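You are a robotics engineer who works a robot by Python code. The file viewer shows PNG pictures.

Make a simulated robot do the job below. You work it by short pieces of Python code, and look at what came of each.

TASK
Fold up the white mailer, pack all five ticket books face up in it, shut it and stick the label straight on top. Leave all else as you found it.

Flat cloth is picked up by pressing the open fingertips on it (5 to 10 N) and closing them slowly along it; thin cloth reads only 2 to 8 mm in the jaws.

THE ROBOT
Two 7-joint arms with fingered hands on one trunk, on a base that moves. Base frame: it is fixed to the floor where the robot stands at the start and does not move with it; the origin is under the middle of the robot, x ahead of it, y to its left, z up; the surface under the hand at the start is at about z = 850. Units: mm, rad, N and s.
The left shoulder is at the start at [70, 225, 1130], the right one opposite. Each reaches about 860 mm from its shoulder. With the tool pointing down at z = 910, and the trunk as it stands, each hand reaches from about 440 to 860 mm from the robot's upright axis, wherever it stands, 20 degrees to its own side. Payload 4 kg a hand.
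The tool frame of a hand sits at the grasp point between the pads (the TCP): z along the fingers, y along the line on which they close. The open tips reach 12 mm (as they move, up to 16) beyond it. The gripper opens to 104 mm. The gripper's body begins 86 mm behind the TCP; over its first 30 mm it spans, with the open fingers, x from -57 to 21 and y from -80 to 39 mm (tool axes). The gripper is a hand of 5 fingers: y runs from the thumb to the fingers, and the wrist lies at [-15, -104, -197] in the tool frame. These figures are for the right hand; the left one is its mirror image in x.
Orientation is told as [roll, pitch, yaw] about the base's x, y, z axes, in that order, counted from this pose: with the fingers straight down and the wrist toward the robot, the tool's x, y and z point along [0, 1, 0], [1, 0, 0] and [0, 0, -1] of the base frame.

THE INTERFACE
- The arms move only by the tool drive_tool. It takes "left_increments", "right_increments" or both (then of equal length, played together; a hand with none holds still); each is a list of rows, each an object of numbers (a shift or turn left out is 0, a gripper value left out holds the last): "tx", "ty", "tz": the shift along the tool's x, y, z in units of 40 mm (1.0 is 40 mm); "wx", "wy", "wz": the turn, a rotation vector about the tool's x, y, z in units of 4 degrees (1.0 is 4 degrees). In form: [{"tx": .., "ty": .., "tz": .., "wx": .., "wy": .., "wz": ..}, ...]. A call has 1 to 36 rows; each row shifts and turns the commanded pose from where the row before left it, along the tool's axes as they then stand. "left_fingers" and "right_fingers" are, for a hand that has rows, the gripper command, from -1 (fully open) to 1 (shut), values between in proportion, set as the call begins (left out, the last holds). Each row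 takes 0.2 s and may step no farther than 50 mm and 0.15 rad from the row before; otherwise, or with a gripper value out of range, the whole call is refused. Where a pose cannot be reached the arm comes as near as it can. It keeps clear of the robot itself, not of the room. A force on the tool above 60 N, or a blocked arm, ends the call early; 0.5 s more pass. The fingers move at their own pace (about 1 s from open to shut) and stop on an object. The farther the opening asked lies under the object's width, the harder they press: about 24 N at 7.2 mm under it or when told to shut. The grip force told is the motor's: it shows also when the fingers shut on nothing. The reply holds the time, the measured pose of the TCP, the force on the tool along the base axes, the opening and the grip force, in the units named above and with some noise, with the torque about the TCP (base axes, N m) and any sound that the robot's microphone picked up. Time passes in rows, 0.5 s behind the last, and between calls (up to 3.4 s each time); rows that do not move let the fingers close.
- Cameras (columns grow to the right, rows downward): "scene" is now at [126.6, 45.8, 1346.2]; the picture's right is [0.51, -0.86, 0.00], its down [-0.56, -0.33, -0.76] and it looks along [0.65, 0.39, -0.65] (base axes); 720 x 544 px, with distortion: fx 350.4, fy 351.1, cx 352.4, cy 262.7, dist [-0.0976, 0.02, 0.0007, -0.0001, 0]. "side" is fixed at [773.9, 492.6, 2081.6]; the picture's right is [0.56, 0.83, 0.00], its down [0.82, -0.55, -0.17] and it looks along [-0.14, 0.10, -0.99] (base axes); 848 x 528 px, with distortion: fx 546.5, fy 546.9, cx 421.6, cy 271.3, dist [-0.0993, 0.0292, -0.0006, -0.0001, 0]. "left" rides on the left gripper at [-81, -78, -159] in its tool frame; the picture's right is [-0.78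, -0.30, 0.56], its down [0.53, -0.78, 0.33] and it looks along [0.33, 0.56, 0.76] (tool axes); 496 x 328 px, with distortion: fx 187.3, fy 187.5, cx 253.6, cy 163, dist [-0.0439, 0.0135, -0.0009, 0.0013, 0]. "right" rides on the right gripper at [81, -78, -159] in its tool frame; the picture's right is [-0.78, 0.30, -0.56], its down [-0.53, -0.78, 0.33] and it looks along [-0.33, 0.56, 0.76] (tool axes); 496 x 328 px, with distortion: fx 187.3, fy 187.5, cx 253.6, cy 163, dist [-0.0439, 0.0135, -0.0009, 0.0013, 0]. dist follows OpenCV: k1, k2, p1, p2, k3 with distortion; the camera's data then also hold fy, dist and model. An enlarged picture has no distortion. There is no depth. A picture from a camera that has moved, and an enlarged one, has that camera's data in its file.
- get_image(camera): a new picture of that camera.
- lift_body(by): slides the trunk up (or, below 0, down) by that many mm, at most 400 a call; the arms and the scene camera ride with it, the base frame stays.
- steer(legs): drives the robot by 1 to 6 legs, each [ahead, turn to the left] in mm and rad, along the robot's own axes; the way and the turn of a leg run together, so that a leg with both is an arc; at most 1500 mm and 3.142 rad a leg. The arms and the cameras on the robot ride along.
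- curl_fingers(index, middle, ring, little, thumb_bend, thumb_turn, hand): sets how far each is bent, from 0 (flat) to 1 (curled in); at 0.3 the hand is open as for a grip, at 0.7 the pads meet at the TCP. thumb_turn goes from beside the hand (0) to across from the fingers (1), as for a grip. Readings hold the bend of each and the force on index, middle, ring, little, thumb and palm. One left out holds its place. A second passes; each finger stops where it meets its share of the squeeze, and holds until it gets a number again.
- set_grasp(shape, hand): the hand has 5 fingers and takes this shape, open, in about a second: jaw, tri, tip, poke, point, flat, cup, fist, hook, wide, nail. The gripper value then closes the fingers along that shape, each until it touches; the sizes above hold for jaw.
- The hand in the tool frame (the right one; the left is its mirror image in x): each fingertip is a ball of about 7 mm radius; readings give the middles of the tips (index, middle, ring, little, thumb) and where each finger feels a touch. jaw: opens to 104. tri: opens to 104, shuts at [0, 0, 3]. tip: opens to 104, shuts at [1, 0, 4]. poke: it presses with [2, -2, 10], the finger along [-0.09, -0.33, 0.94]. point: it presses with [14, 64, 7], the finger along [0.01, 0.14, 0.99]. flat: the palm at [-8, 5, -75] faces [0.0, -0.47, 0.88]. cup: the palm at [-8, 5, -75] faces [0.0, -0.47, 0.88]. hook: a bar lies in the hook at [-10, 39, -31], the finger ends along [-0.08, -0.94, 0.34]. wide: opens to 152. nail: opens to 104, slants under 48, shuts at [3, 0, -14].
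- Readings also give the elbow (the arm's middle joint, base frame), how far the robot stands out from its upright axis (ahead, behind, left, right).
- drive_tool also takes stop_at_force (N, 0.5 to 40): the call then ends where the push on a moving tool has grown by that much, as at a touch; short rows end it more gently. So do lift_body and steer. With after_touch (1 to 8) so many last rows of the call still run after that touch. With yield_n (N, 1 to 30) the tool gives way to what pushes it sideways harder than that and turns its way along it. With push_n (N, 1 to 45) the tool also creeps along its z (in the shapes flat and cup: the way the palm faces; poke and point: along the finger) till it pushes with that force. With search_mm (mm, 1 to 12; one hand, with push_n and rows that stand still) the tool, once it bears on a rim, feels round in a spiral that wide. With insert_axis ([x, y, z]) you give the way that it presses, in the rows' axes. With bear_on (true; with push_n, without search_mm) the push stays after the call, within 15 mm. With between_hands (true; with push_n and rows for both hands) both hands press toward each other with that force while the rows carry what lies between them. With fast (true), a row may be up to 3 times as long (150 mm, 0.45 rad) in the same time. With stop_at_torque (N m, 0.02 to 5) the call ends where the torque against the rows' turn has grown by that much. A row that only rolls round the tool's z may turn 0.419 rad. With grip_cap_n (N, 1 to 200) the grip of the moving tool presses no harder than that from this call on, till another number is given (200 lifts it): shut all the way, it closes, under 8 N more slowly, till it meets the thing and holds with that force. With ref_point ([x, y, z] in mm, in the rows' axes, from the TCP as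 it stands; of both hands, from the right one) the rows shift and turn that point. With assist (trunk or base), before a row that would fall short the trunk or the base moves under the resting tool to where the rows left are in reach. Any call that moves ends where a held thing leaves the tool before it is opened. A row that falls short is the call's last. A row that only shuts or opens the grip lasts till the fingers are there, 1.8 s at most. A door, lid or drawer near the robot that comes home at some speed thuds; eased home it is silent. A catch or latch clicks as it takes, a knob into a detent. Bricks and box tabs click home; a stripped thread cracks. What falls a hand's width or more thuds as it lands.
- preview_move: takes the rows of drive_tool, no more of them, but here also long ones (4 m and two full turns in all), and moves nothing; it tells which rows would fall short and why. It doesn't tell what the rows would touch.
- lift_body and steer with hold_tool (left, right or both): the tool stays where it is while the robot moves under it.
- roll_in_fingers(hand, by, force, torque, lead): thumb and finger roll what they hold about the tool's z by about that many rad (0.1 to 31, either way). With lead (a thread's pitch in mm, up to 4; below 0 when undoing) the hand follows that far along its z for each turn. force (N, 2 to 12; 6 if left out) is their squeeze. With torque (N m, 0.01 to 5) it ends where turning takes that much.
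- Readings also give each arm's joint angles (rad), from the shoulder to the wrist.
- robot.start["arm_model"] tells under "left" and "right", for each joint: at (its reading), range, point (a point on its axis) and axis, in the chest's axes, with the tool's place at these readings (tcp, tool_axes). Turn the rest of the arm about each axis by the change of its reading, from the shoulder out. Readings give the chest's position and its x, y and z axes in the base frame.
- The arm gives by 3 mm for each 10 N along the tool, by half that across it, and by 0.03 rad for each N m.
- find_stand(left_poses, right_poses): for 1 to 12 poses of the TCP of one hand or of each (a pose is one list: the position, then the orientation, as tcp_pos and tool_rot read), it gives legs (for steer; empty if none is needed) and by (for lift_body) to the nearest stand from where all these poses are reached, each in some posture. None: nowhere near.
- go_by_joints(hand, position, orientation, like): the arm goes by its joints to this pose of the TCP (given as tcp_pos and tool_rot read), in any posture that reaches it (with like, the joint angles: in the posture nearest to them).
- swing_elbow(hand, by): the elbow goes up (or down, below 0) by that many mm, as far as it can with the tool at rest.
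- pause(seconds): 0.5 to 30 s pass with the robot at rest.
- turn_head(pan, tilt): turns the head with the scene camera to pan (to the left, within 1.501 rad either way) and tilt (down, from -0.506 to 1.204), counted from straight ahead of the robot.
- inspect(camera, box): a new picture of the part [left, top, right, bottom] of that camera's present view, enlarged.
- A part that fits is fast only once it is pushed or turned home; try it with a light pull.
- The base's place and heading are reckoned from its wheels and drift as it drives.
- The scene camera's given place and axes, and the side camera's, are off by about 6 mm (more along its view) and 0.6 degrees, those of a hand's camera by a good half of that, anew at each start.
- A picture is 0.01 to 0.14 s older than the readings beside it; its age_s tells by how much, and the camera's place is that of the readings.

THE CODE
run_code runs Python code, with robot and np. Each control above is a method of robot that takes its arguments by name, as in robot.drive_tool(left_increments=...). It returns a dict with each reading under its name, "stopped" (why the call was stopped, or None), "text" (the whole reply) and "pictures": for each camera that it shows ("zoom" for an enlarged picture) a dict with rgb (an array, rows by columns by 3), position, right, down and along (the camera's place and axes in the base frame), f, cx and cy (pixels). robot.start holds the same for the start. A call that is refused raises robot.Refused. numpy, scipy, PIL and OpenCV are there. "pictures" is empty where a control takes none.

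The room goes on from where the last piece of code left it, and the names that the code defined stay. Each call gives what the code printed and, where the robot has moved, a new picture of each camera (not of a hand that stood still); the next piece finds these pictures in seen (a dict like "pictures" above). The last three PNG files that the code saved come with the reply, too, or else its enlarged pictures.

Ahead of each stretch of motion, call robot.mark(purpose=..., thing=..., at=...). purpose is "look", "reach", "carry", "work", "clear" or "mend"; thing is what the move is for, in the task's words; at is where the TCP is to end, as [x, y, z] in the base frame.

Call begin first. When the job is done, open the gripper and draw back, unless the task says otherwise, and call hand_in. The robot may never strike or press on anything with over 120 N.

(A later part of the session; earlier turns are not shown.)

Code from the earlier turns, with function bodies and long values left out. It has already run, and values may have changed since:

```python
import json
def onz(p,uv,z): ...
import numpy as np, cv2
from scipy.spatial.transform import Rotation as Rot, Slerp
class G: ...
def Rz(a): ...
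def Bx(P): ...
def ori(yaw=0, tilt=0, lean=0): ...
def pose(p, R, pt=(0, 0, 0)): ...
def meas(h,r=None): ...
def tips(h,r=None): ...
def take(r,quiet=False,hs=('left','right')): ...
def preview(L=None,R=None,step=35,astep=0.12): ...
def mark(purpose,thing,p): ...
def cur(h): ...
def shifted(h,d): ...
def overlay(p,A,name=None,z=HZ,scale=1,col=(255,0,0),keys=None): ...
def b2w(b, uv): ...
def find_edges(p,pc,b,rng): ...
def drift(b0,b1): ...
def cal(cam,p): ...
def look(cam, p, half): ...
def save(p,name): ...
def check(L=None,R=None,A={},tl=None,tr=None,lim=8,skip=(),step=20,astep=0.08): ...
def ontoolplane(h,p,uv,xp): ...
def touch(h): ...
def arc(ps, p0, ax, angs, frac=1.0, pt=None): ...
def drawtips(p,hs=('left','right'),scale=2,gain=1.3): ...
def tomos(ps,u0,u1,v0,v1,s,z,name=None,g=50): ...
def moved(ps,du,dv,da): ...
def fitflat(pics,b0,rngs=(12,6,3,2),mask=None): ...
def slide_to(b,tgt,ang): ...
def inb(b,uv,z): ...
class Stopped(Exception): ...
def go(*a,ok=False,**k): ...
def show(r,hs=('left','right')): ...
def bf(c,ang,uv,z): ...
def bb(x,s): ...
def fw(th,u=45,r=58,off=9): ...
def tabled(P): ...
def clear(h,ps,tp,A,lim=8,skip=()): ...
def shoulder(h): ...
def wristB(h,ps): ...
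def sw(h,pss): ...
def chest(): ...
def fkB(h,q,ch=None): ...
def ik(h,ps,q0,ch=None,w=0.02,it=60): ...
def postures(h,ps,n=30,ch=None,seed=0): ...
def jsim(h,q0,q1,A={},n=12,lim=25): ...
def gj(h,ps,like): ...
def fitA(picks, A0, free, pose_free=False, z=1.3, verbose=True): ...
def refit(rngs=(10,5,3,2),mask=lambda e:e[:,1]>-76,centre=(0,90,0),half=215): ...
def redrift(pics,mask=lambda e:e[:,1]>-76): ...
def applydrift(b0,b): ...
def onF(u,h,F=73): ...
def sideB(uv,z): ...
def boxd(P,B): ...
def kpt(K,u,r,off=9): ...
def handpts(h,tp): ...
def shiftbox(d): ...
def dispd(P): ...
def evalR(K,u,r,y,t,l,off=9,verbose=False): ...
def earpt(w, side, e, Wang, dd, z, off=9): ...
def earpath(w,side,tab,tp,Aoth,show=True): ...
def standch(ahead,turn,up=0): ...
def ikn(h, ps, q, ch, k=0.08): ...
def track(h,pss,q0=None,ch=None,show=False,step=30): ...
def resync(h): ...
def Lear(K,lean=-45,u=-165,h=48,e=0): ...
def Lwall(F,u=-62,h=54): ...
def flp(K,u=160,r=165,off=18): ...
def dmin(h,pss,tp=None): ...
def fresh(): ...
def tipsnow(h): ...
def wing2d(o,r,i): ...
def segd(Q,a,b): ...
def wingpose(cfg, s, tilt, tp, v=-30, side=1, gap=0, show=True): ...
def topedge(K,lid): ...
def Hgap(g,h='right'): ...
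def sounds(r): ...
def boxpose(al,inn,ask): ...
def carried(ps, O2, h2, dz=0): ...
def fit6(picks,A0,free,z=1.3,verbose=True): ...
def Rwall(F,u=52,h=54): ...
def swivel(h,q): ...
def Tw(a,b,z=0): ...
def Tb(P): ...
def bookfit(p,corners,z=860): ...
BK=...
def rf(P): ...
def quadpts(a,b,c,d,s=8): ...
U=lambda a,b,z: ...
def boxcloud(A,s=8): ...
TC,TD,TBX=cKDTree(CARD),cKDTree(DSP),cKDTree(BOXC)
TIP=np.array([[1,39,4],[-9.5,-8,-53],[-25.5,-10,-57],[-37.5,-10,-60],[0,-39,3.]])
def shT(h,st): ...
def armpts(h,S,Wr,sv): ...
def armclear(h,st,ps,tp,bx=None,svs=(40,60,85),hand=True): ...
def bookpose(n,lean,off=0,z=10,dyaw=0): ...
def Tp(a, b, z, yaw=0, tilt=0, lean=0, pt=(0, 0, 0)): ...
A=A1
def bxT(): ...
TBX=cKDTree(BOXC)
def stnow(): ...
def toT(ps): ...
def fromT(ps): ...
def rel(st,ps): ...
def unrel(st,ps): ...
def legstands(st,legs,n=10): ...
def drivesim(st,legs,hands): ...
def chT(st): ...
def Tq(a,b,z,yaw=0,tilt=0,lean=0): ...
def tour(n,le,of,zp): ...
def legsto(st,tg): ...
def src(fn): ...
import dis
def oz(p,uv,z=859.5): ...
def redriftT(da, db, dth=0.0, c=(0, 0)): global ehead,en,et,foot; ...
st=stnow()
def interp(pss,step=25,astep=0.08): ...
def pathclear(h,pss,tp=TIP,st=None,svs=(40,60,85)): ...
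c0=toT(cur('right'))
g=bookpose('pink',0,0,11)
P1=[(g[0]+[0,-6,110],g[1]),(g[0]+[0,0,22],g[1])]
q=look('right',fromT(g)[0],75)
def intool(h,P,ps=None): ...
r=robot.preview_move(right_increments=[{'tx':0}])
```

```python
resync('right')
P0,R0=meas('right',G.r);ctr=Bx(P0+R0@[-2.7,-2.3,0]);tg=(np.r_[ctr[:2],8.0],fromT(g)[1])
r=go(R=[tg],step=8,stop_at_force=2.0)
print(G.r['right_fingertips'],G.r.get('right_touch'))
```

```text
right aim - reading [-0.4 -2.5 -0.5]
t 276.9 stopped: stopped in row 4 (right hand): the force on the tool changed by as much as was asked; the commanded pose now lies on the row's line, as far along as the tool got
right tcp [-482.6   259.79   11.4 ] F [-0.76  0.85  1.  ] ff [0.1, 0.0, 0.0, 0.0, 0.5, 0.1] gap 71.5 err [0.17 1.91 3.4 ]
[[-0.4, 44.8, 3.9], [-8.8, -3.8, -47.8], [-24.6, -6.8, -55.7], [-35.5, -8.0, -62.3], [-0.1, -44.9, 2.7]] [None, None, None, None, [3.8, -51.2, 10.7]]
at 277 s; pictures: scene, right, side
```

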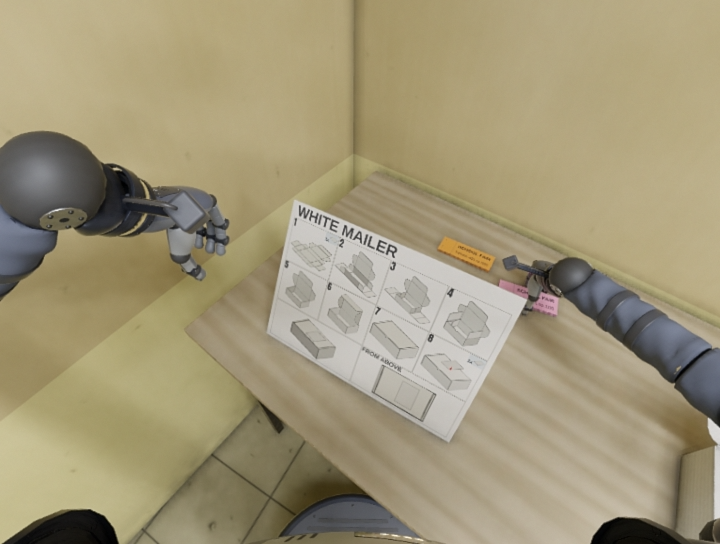

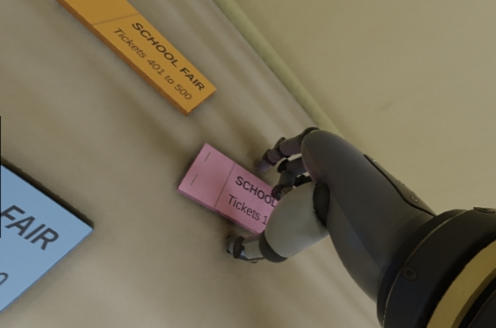

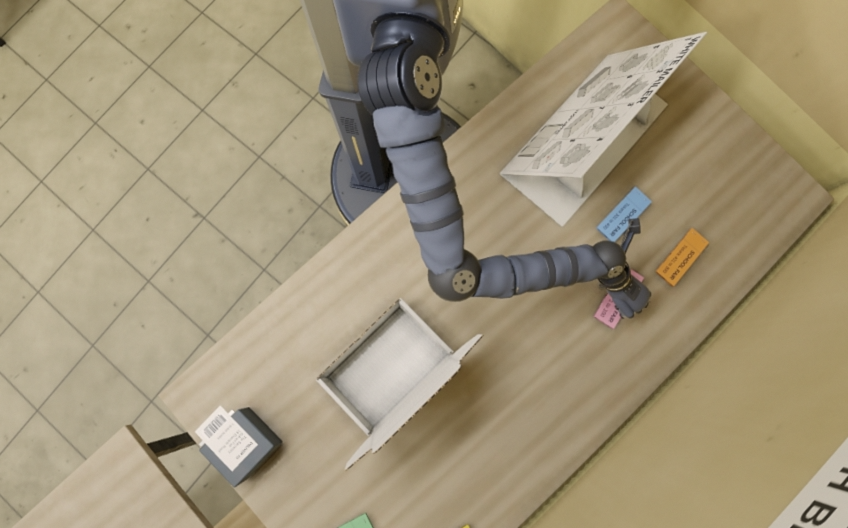

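```python
resync('right')
r=go(R=[cur('right')],rf=1,ok=True)
print(G.r['right_fingertips'],G.r.get('right_touch'),G.r['right_gripper_force'])
q=look('right',cur('right')[0],75);save(q,'/tmp/o1.png')
```

```text
right aim - reading [ 0.4 -7.4 -0.5]
t 277.8 stopped: None
right tcp [-483.99  258.82   11.4 ] F [-0.18 -0.98  2.2 ] ff [0.2, 0.0, 0.1, 0.0, 2.2, 0.1] gap 54.0 err [-1.81  6.39  0.51]
[[-0.5, 31.1, 4.3], [-8.8, -3.8, -47.8], [-24.6, -6.8, -55.7], [-35.5, -8.0, -62.3], [1.0, -37.0, 3.5]] [None, None, None, None, [3.3, -40.8, 10.9]] 0.0
at 278 s; pictures: scene, right, side, o1.png
```

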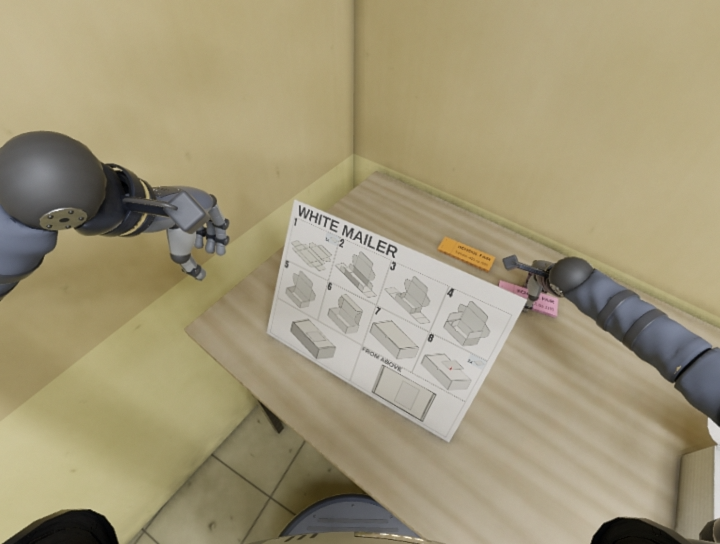

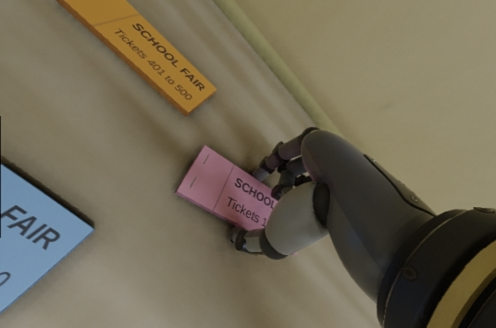

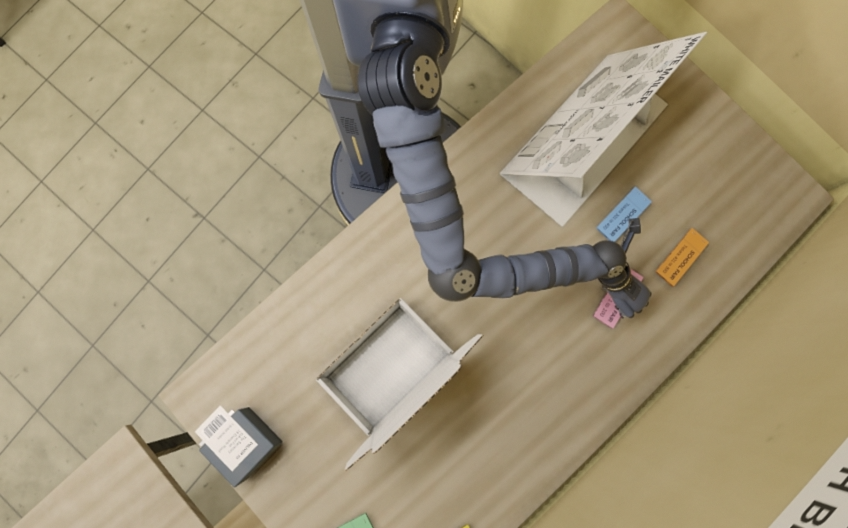

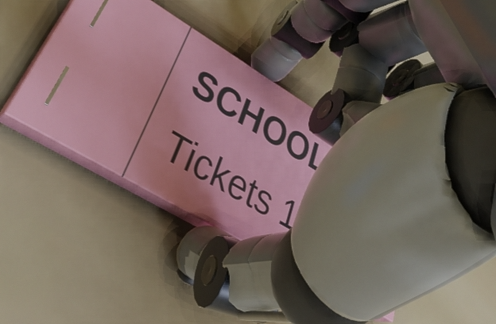

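```python
r=robot.preview_move(right_increments=[{'tx':0}]);print(r['text'])
l=[l for l in r['text'].split('\n') if l.startswith('right fingertips')][0];T=np.array(json.loads(l[l.index('[['):]))
print(intool('right',T));print(G.r['right_fingertips']);print(intool('right',T,G.cmd['right']))
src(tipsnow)
q=look('right',cur('right')[0],75);save(q,'/tmp/o1.png')
```

```text
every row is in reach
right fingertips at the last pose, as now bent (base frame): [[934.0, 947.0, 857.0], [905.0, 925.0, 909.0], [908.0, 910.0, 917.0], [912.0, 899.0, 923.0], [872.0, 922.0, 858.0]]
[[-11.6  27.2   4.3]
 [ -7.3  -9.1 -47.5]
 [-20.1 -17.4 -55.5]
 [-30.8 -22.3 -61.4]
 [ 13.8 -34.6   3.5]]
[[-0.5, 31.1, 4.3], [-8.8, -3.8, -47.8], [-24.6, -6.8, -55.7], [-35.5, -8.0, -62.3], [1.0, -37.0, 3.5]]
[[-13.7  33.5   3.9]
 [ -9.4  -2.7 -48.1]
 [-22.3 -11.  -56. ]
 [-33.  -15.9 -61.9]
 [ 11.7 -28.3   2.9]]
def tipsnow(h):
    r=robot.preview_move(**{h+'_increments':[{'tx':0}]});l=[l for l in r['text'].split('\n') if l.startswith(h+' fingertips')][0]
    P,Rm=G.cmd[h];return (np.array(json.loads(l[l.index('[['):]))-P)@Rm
at 278 s; pictures: scene, side, o1.png
```

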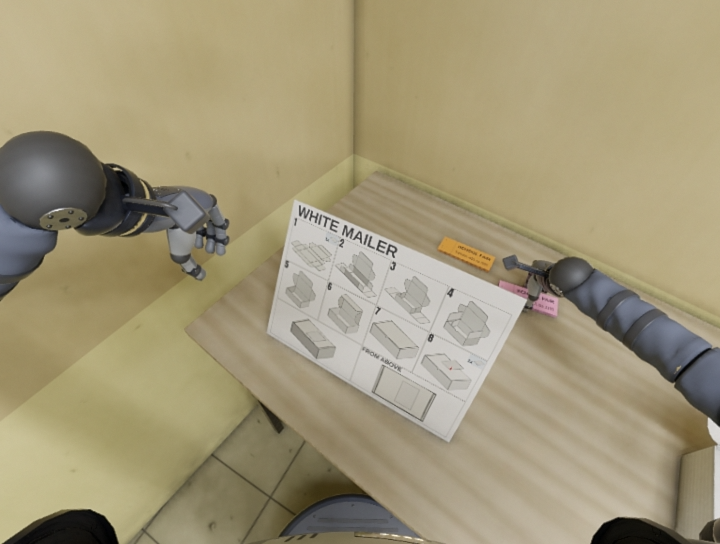

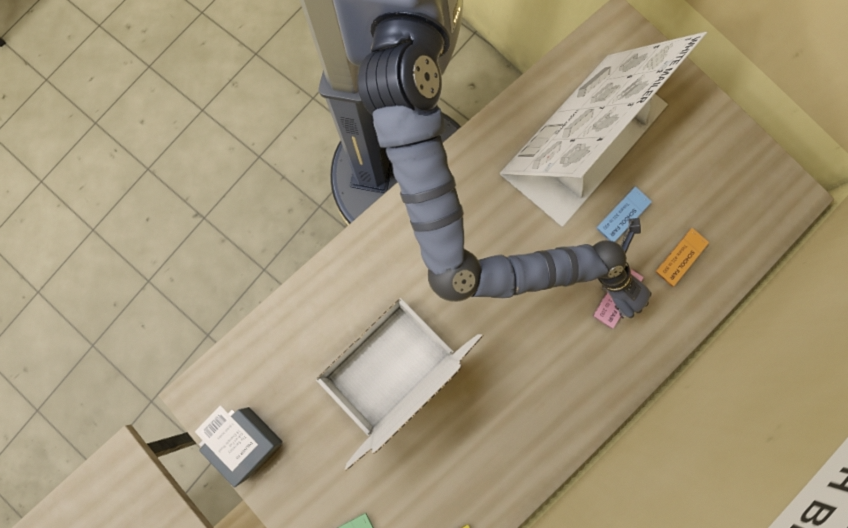

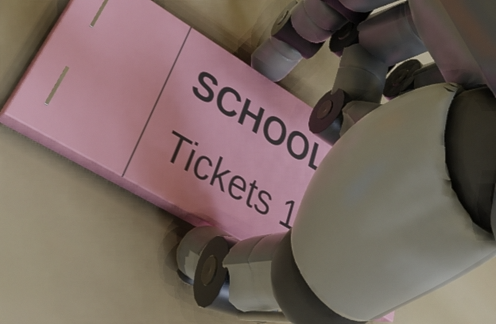

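```python
import types
def usedglobals():
    out={}
    def walk(c):
        s={i.argval for i in dis.get_instructions(c) if i.opname=='LOAD_GLOBAL'}
        for k in c.co_consts:
            if isinstance(k,types.CodeType): s|=walk(k)
        return s
    for k,v in list(globals().items()):
        if isinstance(v,types.FunctionType) and v.__globals__ is globals():
            for n_ in walk(v.__code__):
                if n_ in globals() and not callable(globals()[n_]) and not isinstance(globals()[n_],types.ModuleType): out.setdefault(n_,[]).append(k)
    return out
for k,v in usedglobals().items(): print(k,v[:8])
R0=np.array([[0,1,0],[1,0,0],[0,0,-1.]])
resync('right');print(tipsnow('right').round(1));print(cur('right'))
```

```text
robot ['zoom', 'preview', 'mark', 'look', '_go', 'gj', 'resync', 'fresh']
seen ['zoom_at']
S0 ['zoom_at']
ey ['mos2world']
ex ['mos2world']
O ['mos2world']
blank ['sd']
AM ['fk', 'ik', 'postures', 'track', 'ikn']
vdir ['tobox']
udir ['tobox']
Oc ['tobox']
R0 ['rpy2R', 'R2rpy']
Pl ['totool']
Rl ['totool']
RB0 ['ori']
HZ ['boxT', 'polydist', 'outline', 'dispd']
POLY ['clear', 'overlay', 'outline', 'evalR', 'boxcloud', 'fn']
EN ['find_edges', 'fitflat']
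EP ['find_edges', 'fitflat']
ZT ['bb', 'refit', 'redrift']
CC ['cal']
MCP ['_handpts']
sdp ['sideB']
HP ['evalR']
TPR ['evalR']
shR ['evalR']
JAW ['Hgap']
et ['boxpose', 'Tw', 'Tb', 'redriftT']
en ['boxpose', 'Tw', 'Tb', 'redriftT']
ehead ['boxpose', 'Tp', 'bxT', 'stnow', 'chT', 'redriftT']
foot ['boxpose', 'Tw', 'Tb', 'redriftT']
c0 ['rf']
Ax ['rf']
TD ['armclear']
TC ['armclear']
TBX ['armclear']
BK ['bookpose']
right aim - reading [ 1.1 -0.9 -0.2]
[[  0.5  30.7   4.3]
 [ -9.2  -4.3 -47.8]
 [-24.3  -7.2 -55.8]
 [-36.   -7.6 -61.7]
 [  0.6 -36.2   3. ]]
(array([-482.86,  257.94,   11.16]), array([[-0.98, -0.21,  0.  ],
       [-0.21,  0.98,  0.  ],
       [-0.  ,  0.  , -1.  ]]))
at 278 s; pictures: scene, side
```

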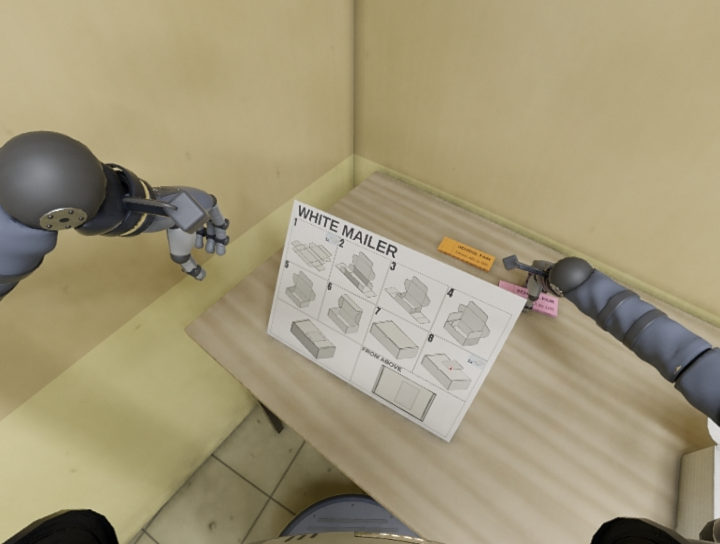

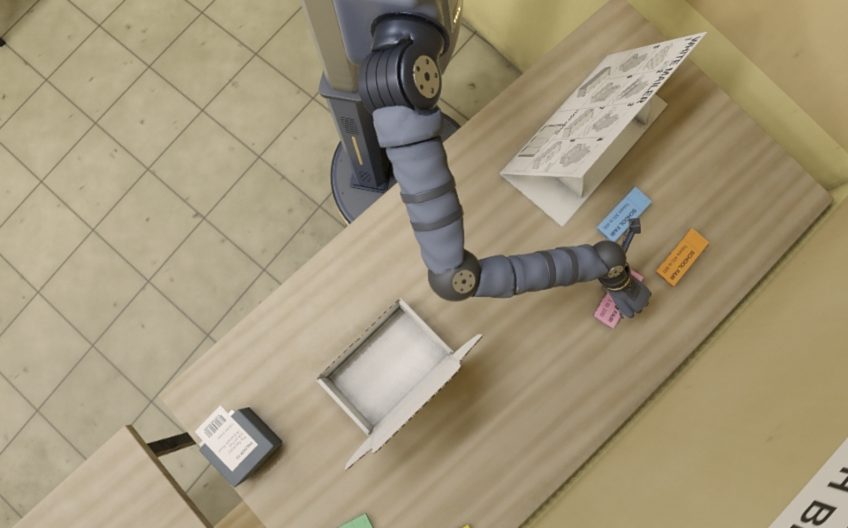

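```python
r=go(R=[shifted('right',[0,0,0.8])],rf=1,hold=4,ok=True)
print(G.r['right_fingertips'],G.r.get('right_touch'),G.r['right_gripper_force'])
```

```text
t 279.7 stopped: None
right tcp [-483.83  258.59   11.7 ] F [0.86 0.25 1.  ] ff [23.2, 0.1, 0.0, 0.1, 23.6, 0.1] gap 40.7 err [-0.96  0.66 -0.26]
[[-1.1, 26.4, 4.3], [-7.8, -1.8, -58.0], [-25.3, -5.6, -65.9], [-37.2, -5.7, -70.6], [-0.7, -33.1, 3.2]] [[-0.6, 23.6, 3.7], None, None, None, [0.1, -27.4, 3.1]] 23.9
at 280 s; pictures: scene, right, side
```

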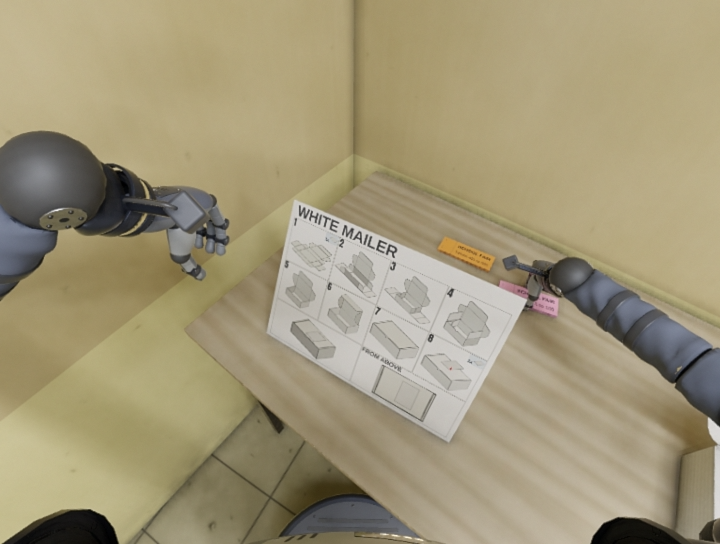

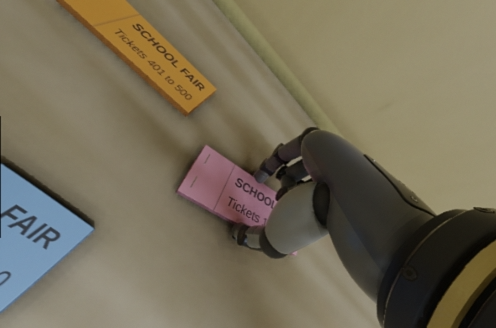

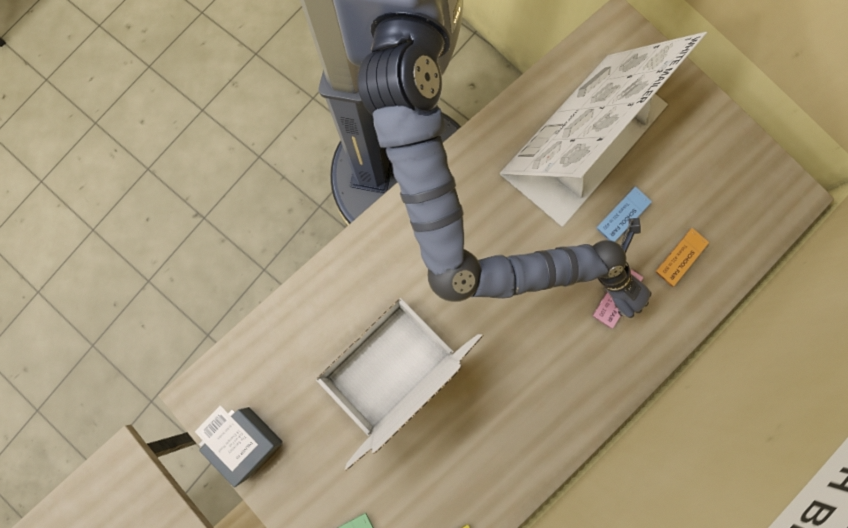

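```python
mark('carry','pink ticket book',(-22,-3,15))
c1=toT(cur('right'))
r=go(R=[fromT((c1[0]+[0,0,10],c1[1])),fromT((c1[0]+[12,-12,36],c1[1]))],step=14)
print(G.r['right_fingertips'],G.r.get('right_touch'),G.r['right_gripper_force'])
q=look('right',cur('right')[0],90);save(q,'/tmp/o1.png')
q2=look('scene',cur('right')[0],50);save(q2,'/tmp/o2.png')
```

```text
t 280.7 stopped: None
right tcp [-471.06  245.33   47.4 ] F [-0.04 -0.81 -0.3 ] ff [23.0, 0.1, 0.0, 0.0, 23.0, 0.0] gap 40.8 err [ 0.15 -0.26 -0.56]
[[-1.1, 26.4, 4.3], [-7.8, -1.8, -58.0], [-25.3, -5.6, -65.9], [-36.7, -5.5, -70.8], [-0.7, -33.1, 3.2]] [[-1.1, 24.7, 4.9], None, None, None, [-0.4, -28.5, 3.4]] 23.8
at 281 s; pictures: scene, right, side, o1.png, o2.png
```

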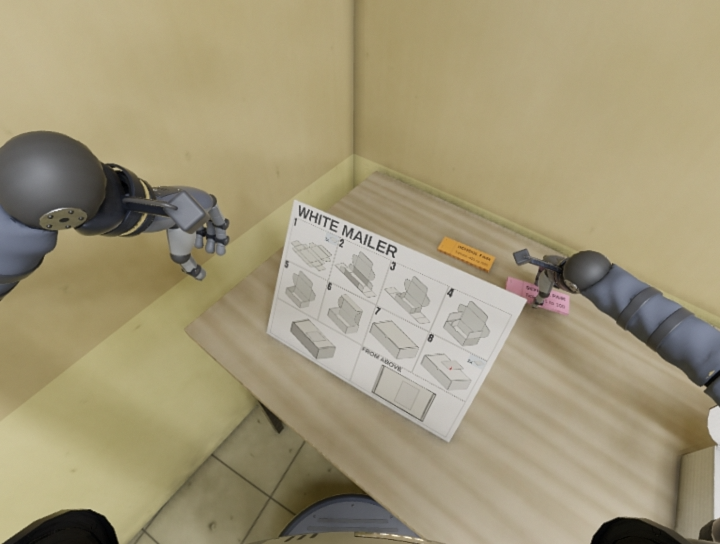

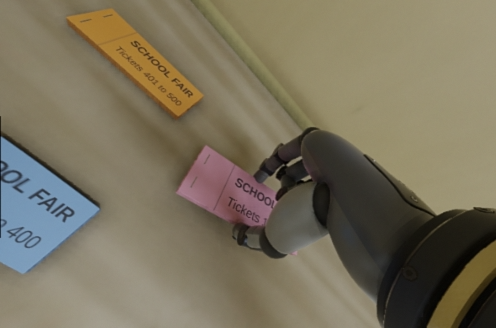

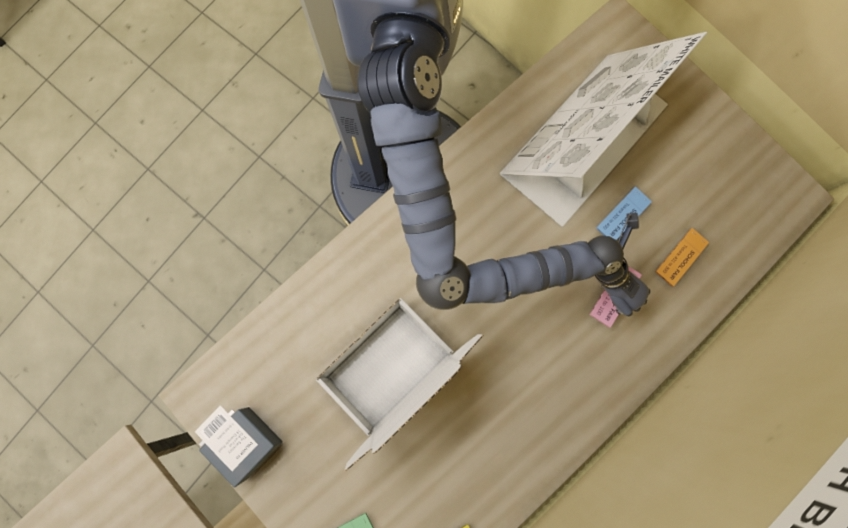

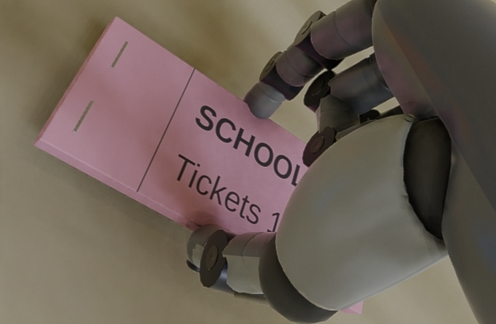

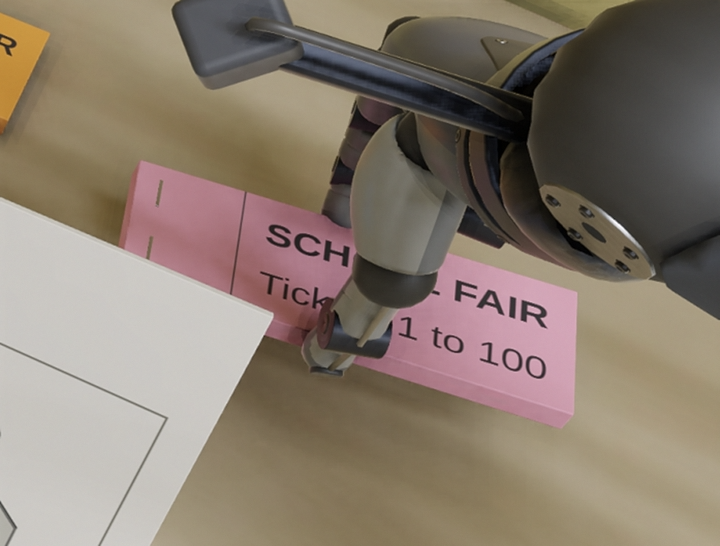

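```python
def bookpts(off=0,lean=0):
    # corners and edges of the held book in the tool frame
    P=np.array([[x,y,z] for x in np.linspace(-69.5,69.5,15) for y in(-26,26) for z in(-11.5,-2)],float);P[:,0]-=off
    return P@ori(0,0,lean)
def bookclear(pss,off=0,lean=0):
    bp=bookpts(off,lean);bx=bxT();out=[]
    for i,p in enumerate(interp(pss,12)):
        Q=p[0]+bp@p[1].T;out.append((round(TBX.query((Q-[-bx[0],bx[1],0])@Rz(bx[2]))[0].min()),round(TC.query(Q)[0].min()),i))
    print('book-box',min(out),'book-card',min(o[1:] for o in out),len(out))
hb=bxT()[2]
def inbox(u,v,z,lean=0): return toT(pose((u,v,z),ori(0,0,lean)))
V=[Tq(400,440,78,6,0,0),Tq(295,330,102,2,0,0),Tq(190,292,112,hb,0,0),inbox(-70,-6,110),inbox(-26,-4,90),inbox(-22,-3,50),inbox(-22,-3,19)]
c1=toT(cur('right'));tp=np.array(G.r['right_fingertips'])
pathclear('right',[c1]+V,tp);pathclear('right',[c1]+V[:3],tp);bookclear([c1]+V[:-2])
track('right',[fromT(p) for p in V],show=True)
check(R=[fromT(p) for p in V],A=A,lim=30)
preview(R=[fromT(p) for p in V])
```

```text
{'card': (43, 6), 'disp': (235, 29), 'box': (6, 29), 'table': (121, 7)} L 267 481 30
{'card': (43, 6), 'disp': (340, 10), 'box': (41, 16), 'table': (121, 7)} L 267 481 19
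book-box (7, 395, 47) book-card (107, 11) 50
[-392.  152.   78.] [ 0.39  1.35 -0.87  2.03  0.48 -1.09  1.46] (0, 4, 0.49) elb [-96. -58. 379.]
[-290.   39.  102.] [ 0.52  1.81 -1.39  2.4   0.18 -0.95  1.96] (0, 4, 0.11) elb [ -50. -113.  509.]
[-186.   -2.  112.] [ 0.65  2.12 -1.78  2.38 -0.2  -0.62  2.16] (0, 4, 0.14) elb [ -38. -191.  577.]
[-70.  -6. 110.] [ 0.9   2.29 -2.02  2.09 -0.5  -0.21  2.29] (0, 2, 0.28) elb [ -25. -264.  575.]
[-26.  -4.  90.] [ 1.11  2.31 -2.14  1.92 -0.37 -0.06  2.05] (0, 2, 0.26) elb [ -14. -290.  539.]
[-22.  -3.  50.] [ 1.29  2.27 -2.29  1.83 -0.3  -0.07  1.91] (0, 3, 0.28) elb [  -6. -289.  499.]
[-22.  -3.  19.] [ 1.44  2.26 -2.41  1.76 -0.22 -0.08  1.77] (0, 3, 0.16) elb [  -3. -290.  467.]
32 hands (456.2, 'cam', 'cam', 10) [(('right', 'indexT', 'base'), (5.7, 31)), (('right', 'th2', 'base'), (6.3, 31)), (('right', 'thumbT', 'base'), (6.3, 31)), (('right', 'indexT', 'table'), (7.7, 31)), (('right', 'th2', 'table'), (8.3, 31)), (('right', 'thumbT', 'table'), (8.3, 31)), (('right', 'index3', 'base'), (9.2, 31)), (('right', 'indexT', 'oL'), (19.8, 22))]
18 rows: every row is in reach
right fingertips at the last pose, as now bent (base frame): [[756.0, 440.0, 863.0], [729.0, 428.0, 925.0], [729.0, 410.0, 933.0], [730.0, 398.0, 938.0], [697.0, 430.0, 864.0]]
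at 281 s; pictures: scene, side
```

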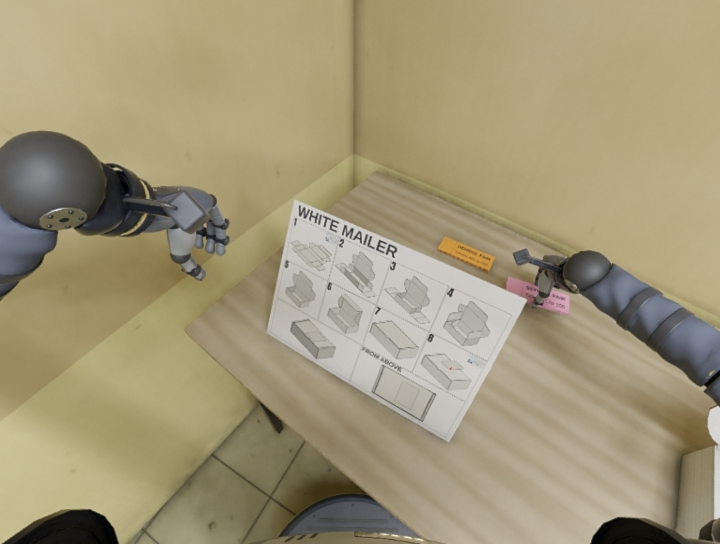

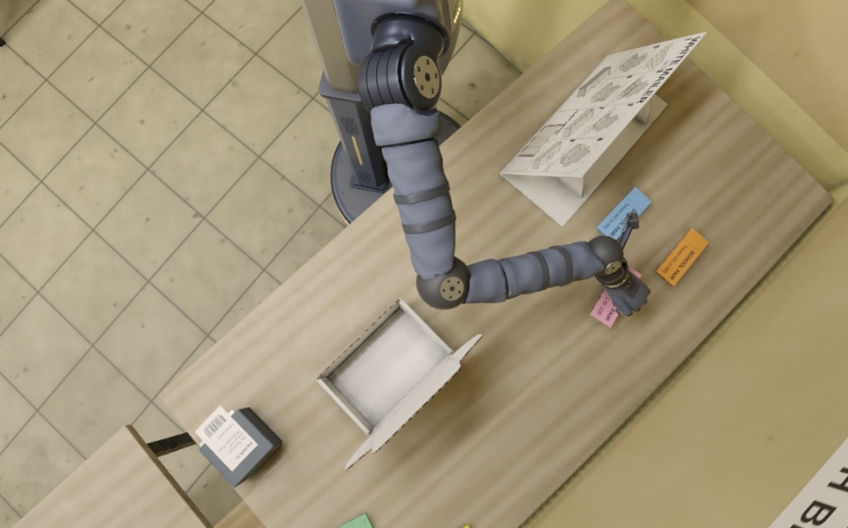

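```python
V=[Tq(400,440,78,6,0,0),Tq(295,330,102,2,0,0),Tq(190,292,114,hb,0,0),inbox(-44,-6,113),inbox(-22,-3,96),inbox(-20,-3,50),inbox(-20,-3,22)]
c1=toT(cur('right'));bookclear([c1]+V[:-2])
r=go(R=[fromT(p) for p in V],step=32)
print(G.r.get('right_touch'),G.r['right_joint angles'],Bx(G.r['right_elbow']).round(),stnow(),sounds(r))
q=look('right',cur('right')[0],130);save(q,'/tmp/o1.png')
q2=look('side',(0,0,40),110);overlay(q2,A,'/tmp/o2.png')
```

```text
book-box (18, 402, 47) book-card (107, 11) 50
t 285.3 stopped: None
right tcp [-21.84  -3.89  21.3 ] F [0.88 0.35 0.5 ] ff [23.0, 0.0, 0.0, 0.1, 23.0, 0.0] gap 40.3 err [-1.84 -0.89 -0.7 ]
[[-0.4, 23.4, 4.0], None, None, None, [-2.4, -28.3, 3.6]] [1.33, 2.194, -2.396, 1.766, -0.915, -0.129, 2.546] [  -7. -269.  486.] (np.float64(473.0068665473871), np.float64(-174.2790910007755), np.float64(36.23314972007991), 455.70000000000005) []
at 285 s; pictures: scene, right, side, o1.png, o2.png
```

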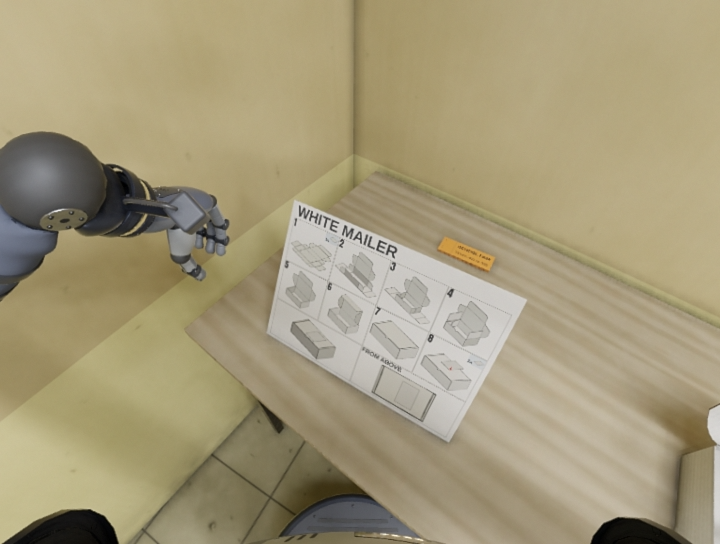

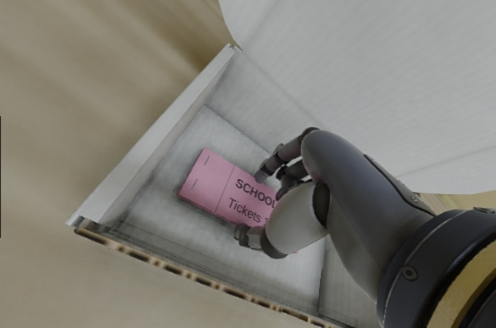

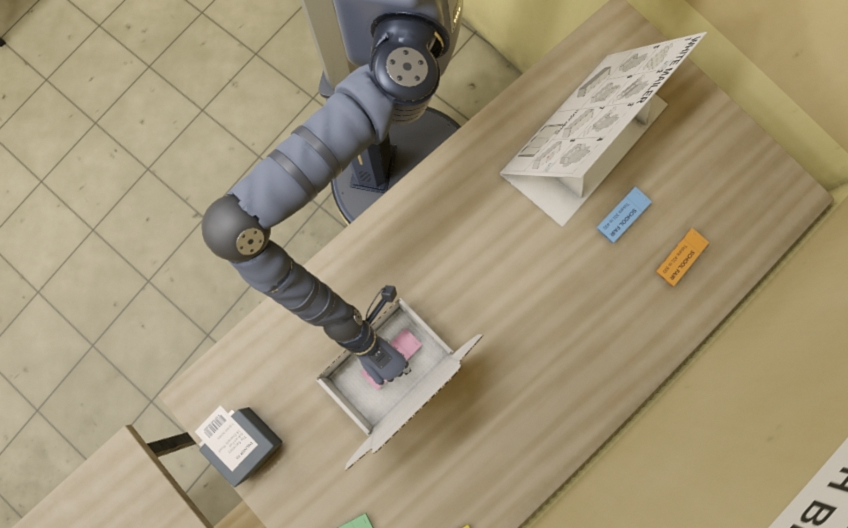

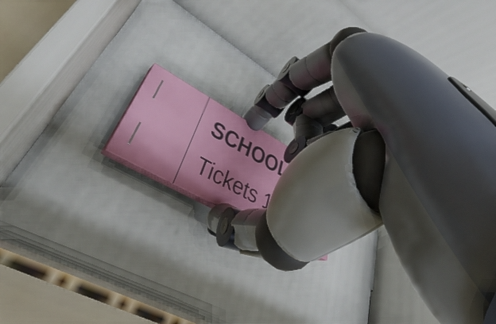

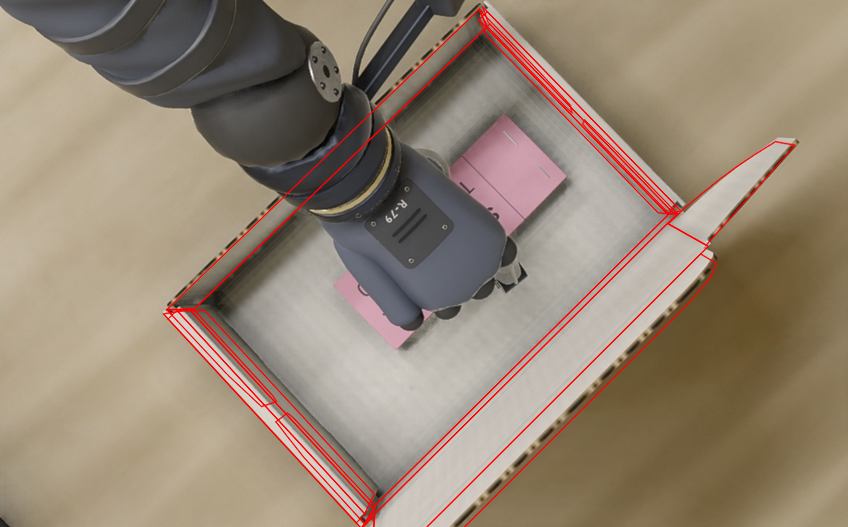

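```python
def setdown(dz,thing,gap=68,F=2.0):
    r=go(R=[shifted('right',[0,0,-dz])],step=5,stop_at_force=F)
    if not r['stopped']: print('no touch yet');return False
    resync('right');print('touch z',cur('right')[0],G.r['right_ft_force'])
    mark('clear',thing,cur('right')[0]+[0,0,90])
    r=go(R=[shifted('right',[0,0,0.5])],rf=1-2*gap/104,hold=3,ok=True);print(G.r['right_fingertips']);return True
setdown(11,'pink ticket book')
q=look('right',cur('right')[0],130);save(q,'/tmp/o1.png')
```

```text
t 286.5 stopped: stopped in row 3 (right hand): the force on the tool changed by as much as was asked; the commanded pose now lies on the row's line, as far along as the tool got
right tcp [-20.99  -1.4   15.1 ] F [ 0.1  -0.02  0.3 ] ff [23.8, 0.0, 0.1, 0.1, 23.2, 0.0] gap 40.3 err [-0.99  1.6   4.1 ]
right aim - reading [ 0.1 -2.1 -0.1]
touch z [-20.85  -3.47  14.97] [0.0, -0.1, 0.3]
t 288.3 stopped: None
right tcp [-20.78  -1.95  15.1 ] F [ 0.01 -1.63  1.  ] ff [0.1, 0.0, 0.0, 0.1, 0.0, 0.0] gap 68.8 err [ 0.07  1.52 -0.37]
[[-0.7, 41.5, 3.7], [-7.5, -3.9, -46.1], [-24.7, -6.9, -56.2], [-35.9, -8.6, -61.7], [-0.1, -41.5, 3.4]]
at 288 s; pictures: scene, right, side, o1.png
```

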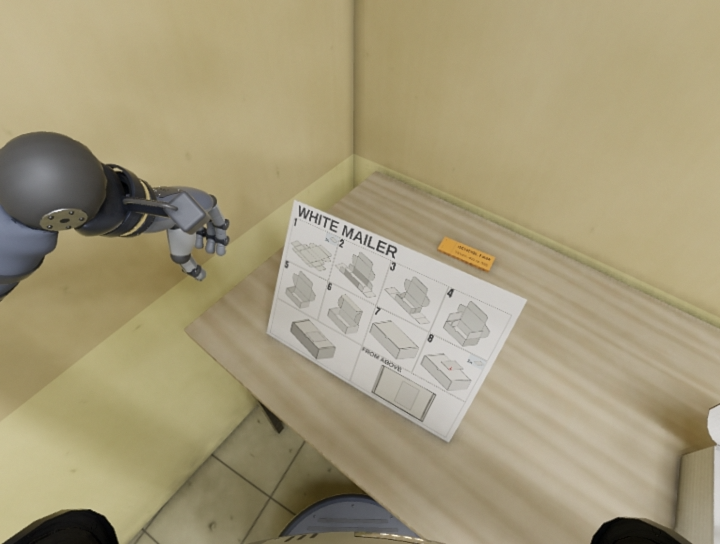

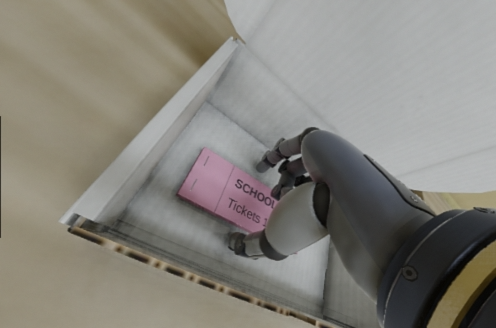

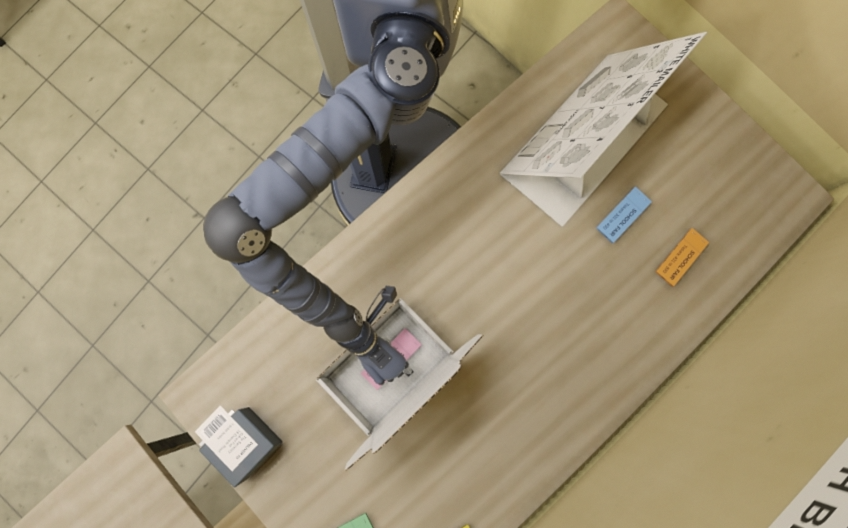

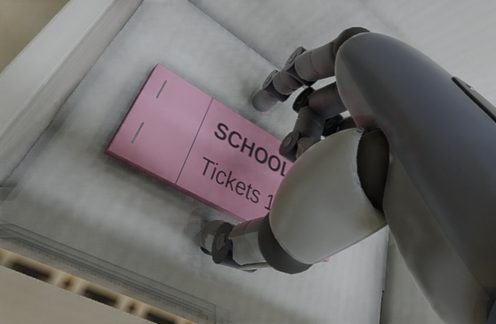

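```python
le=28;g=bookpose('orange',le,0,11.7)
V=[inbox(-21,-4,60),inbox(-28,-6,102,4),inbox(-70,-8,110,10),Tq(190,292,110,hb,0,18),Tq(295,330,100,2,0,24),Tq(420,450,78,4,0,le),(g[0]+[60,-20,45],g[1]),(g[0]+[0,0,20],g[1])]
c1=toT(cur('right'));tp=np.array(G.r['right_fingertips'])
pathclear('right',[c1]+V,tp);pathclear('right',V[2:],tp)
track('right',[fromT(p) for p in V],show=True)
check(R=[fromT(p) for p in V],A=A,lim=30)
preview(R=[fromT(p) for p in V])
```

```text
{'card': (56, 35), 'disp': (234, 0), 'box': (3, 0), 'table': (117, 21)} L 312 582 36
{'card': (56, 29), 'disp': (287, 0), 'box': (20, 2), 'table': (117, 15)} L 312 582 30
[-21.  -4.  60.] [ 1.21  2.26 -2.25  1.85 -0.66 -0.08  2.31] (0, 2, 0.3) elb [  -7. -283.  514.]
[-28.  -6. 102.] [ 1.13  2.35 -2.11  1.9  -0.41  0.04  2.11] (0, 2, 0.21) elb [ -14. -304.  540.]
[-70.  -8. 110.] [ 1.12  2.36 -2.1   1.98 -0.15  0.06  1.92] (0, 2, 0.2) elb [ -15. -306.  544.]
[-186.   -2.  110.] [ 1.13  2.27 -2.1   2.21 -0.2  -0.15  2.1 ] (0, 2, 0.3) elb [ -10. -279.  531.]
[-290.   39.  100.] [ 1.04  1.96 -1.98  2.26 -0.26 -0.39  2.37] (0, 4, 0.26) elb [ -20. -180.  503.]
[-412.  163.   78.] [ 0.52  1.49 -1.17  1.92  0.29 -0.45  2.  ] (0, 4, 0.59) elb [-79. -66. 419.]
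[-602.  278.   57.] [ 0.74  0.78 -0.92  1.29  0.64 -0.7   1.29] (0, 2, 1.18) elb [-250.   -8.  281.]
[-662.  300.   32.] [ 0.84  0.56 -0.96  0.98  0.64 -0.63  1.21] (0, 4, 0.94) elb [-326.   -1.  272.]
42 hands (451.1, 'index1', 'cam', 41) [(('right', 'th2', 'rL'), (18.8, 8)), (('right', 'thumbT', 'rL'), (18.8, 8)), (('right', 'indexT', 'rL'), (18.8, 8)), (('right', 'th2', 'iL'), (19.0, 8)), (('right', 'thumbT', 'iL'), (19.0, 8)), (('right', 'th2', 'oL'), (19.0, 8)), (('right', 'thumbT', 'oL'), (19.0, 8)), (('right', 'thM', 'F'), (20.6, 0))]
24 rows: every row is in reach
right fingertips at the last pose, as now bent (base frame): [[959.0, 1128.0, 879.0], [922.0, 1088.0, 920.0], [923.0, 1068.0, 920.0], [925.0, 1056.0, 920.0], [878.0, 1109.0, 880.0]]
at 288 s; pictures: scene, side
```

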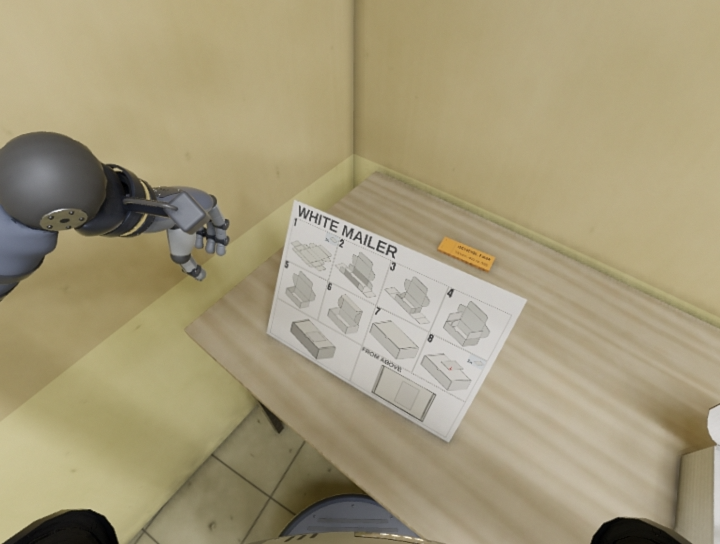

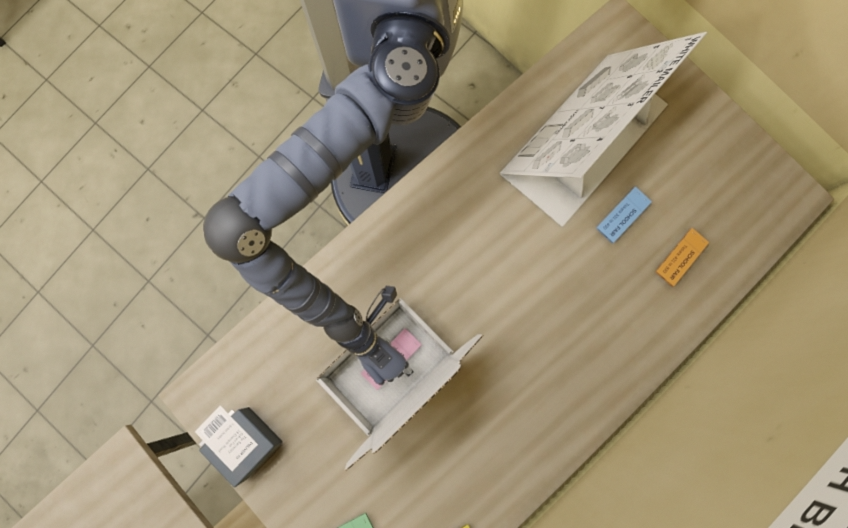

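```python
mark('reach','orange ticket book',fromT(g)[0])
r=go(R=[fromT(p) for p in V],step=34)
print(G.r['right_joint angles'],Tb(G.r['right_elbow']).round(),stnow(),sounds(r))
q=look('right',fromT(g)[0],95);save(q,'/tmp/o1.png')
q2=look('scene',fromT(g)[0],60);save(q2,'/tmp/o2.png')
```

```text
t 293.9 stopped: None
right tcp [-659.08  301.63   31.4 ] F [-0.2   0.04  0.  ] ff [0.0, 0.0, 0.0, 0.0, 0.0, 0.1] gap 68.8 err [ 2.45  1.97 -0.3 ]
[1.079, 0.634, -1.501, 0.976, 0.777, -0.478, 1.518] [328. 318. 327.] (np.float64(473.0068665473871), np.float64(-174.2790910007755), np.float64(36.23314972007991), 454.9000000000001) []
at 294 s; pictures: scene, right, side, o1.png, o2.png
```

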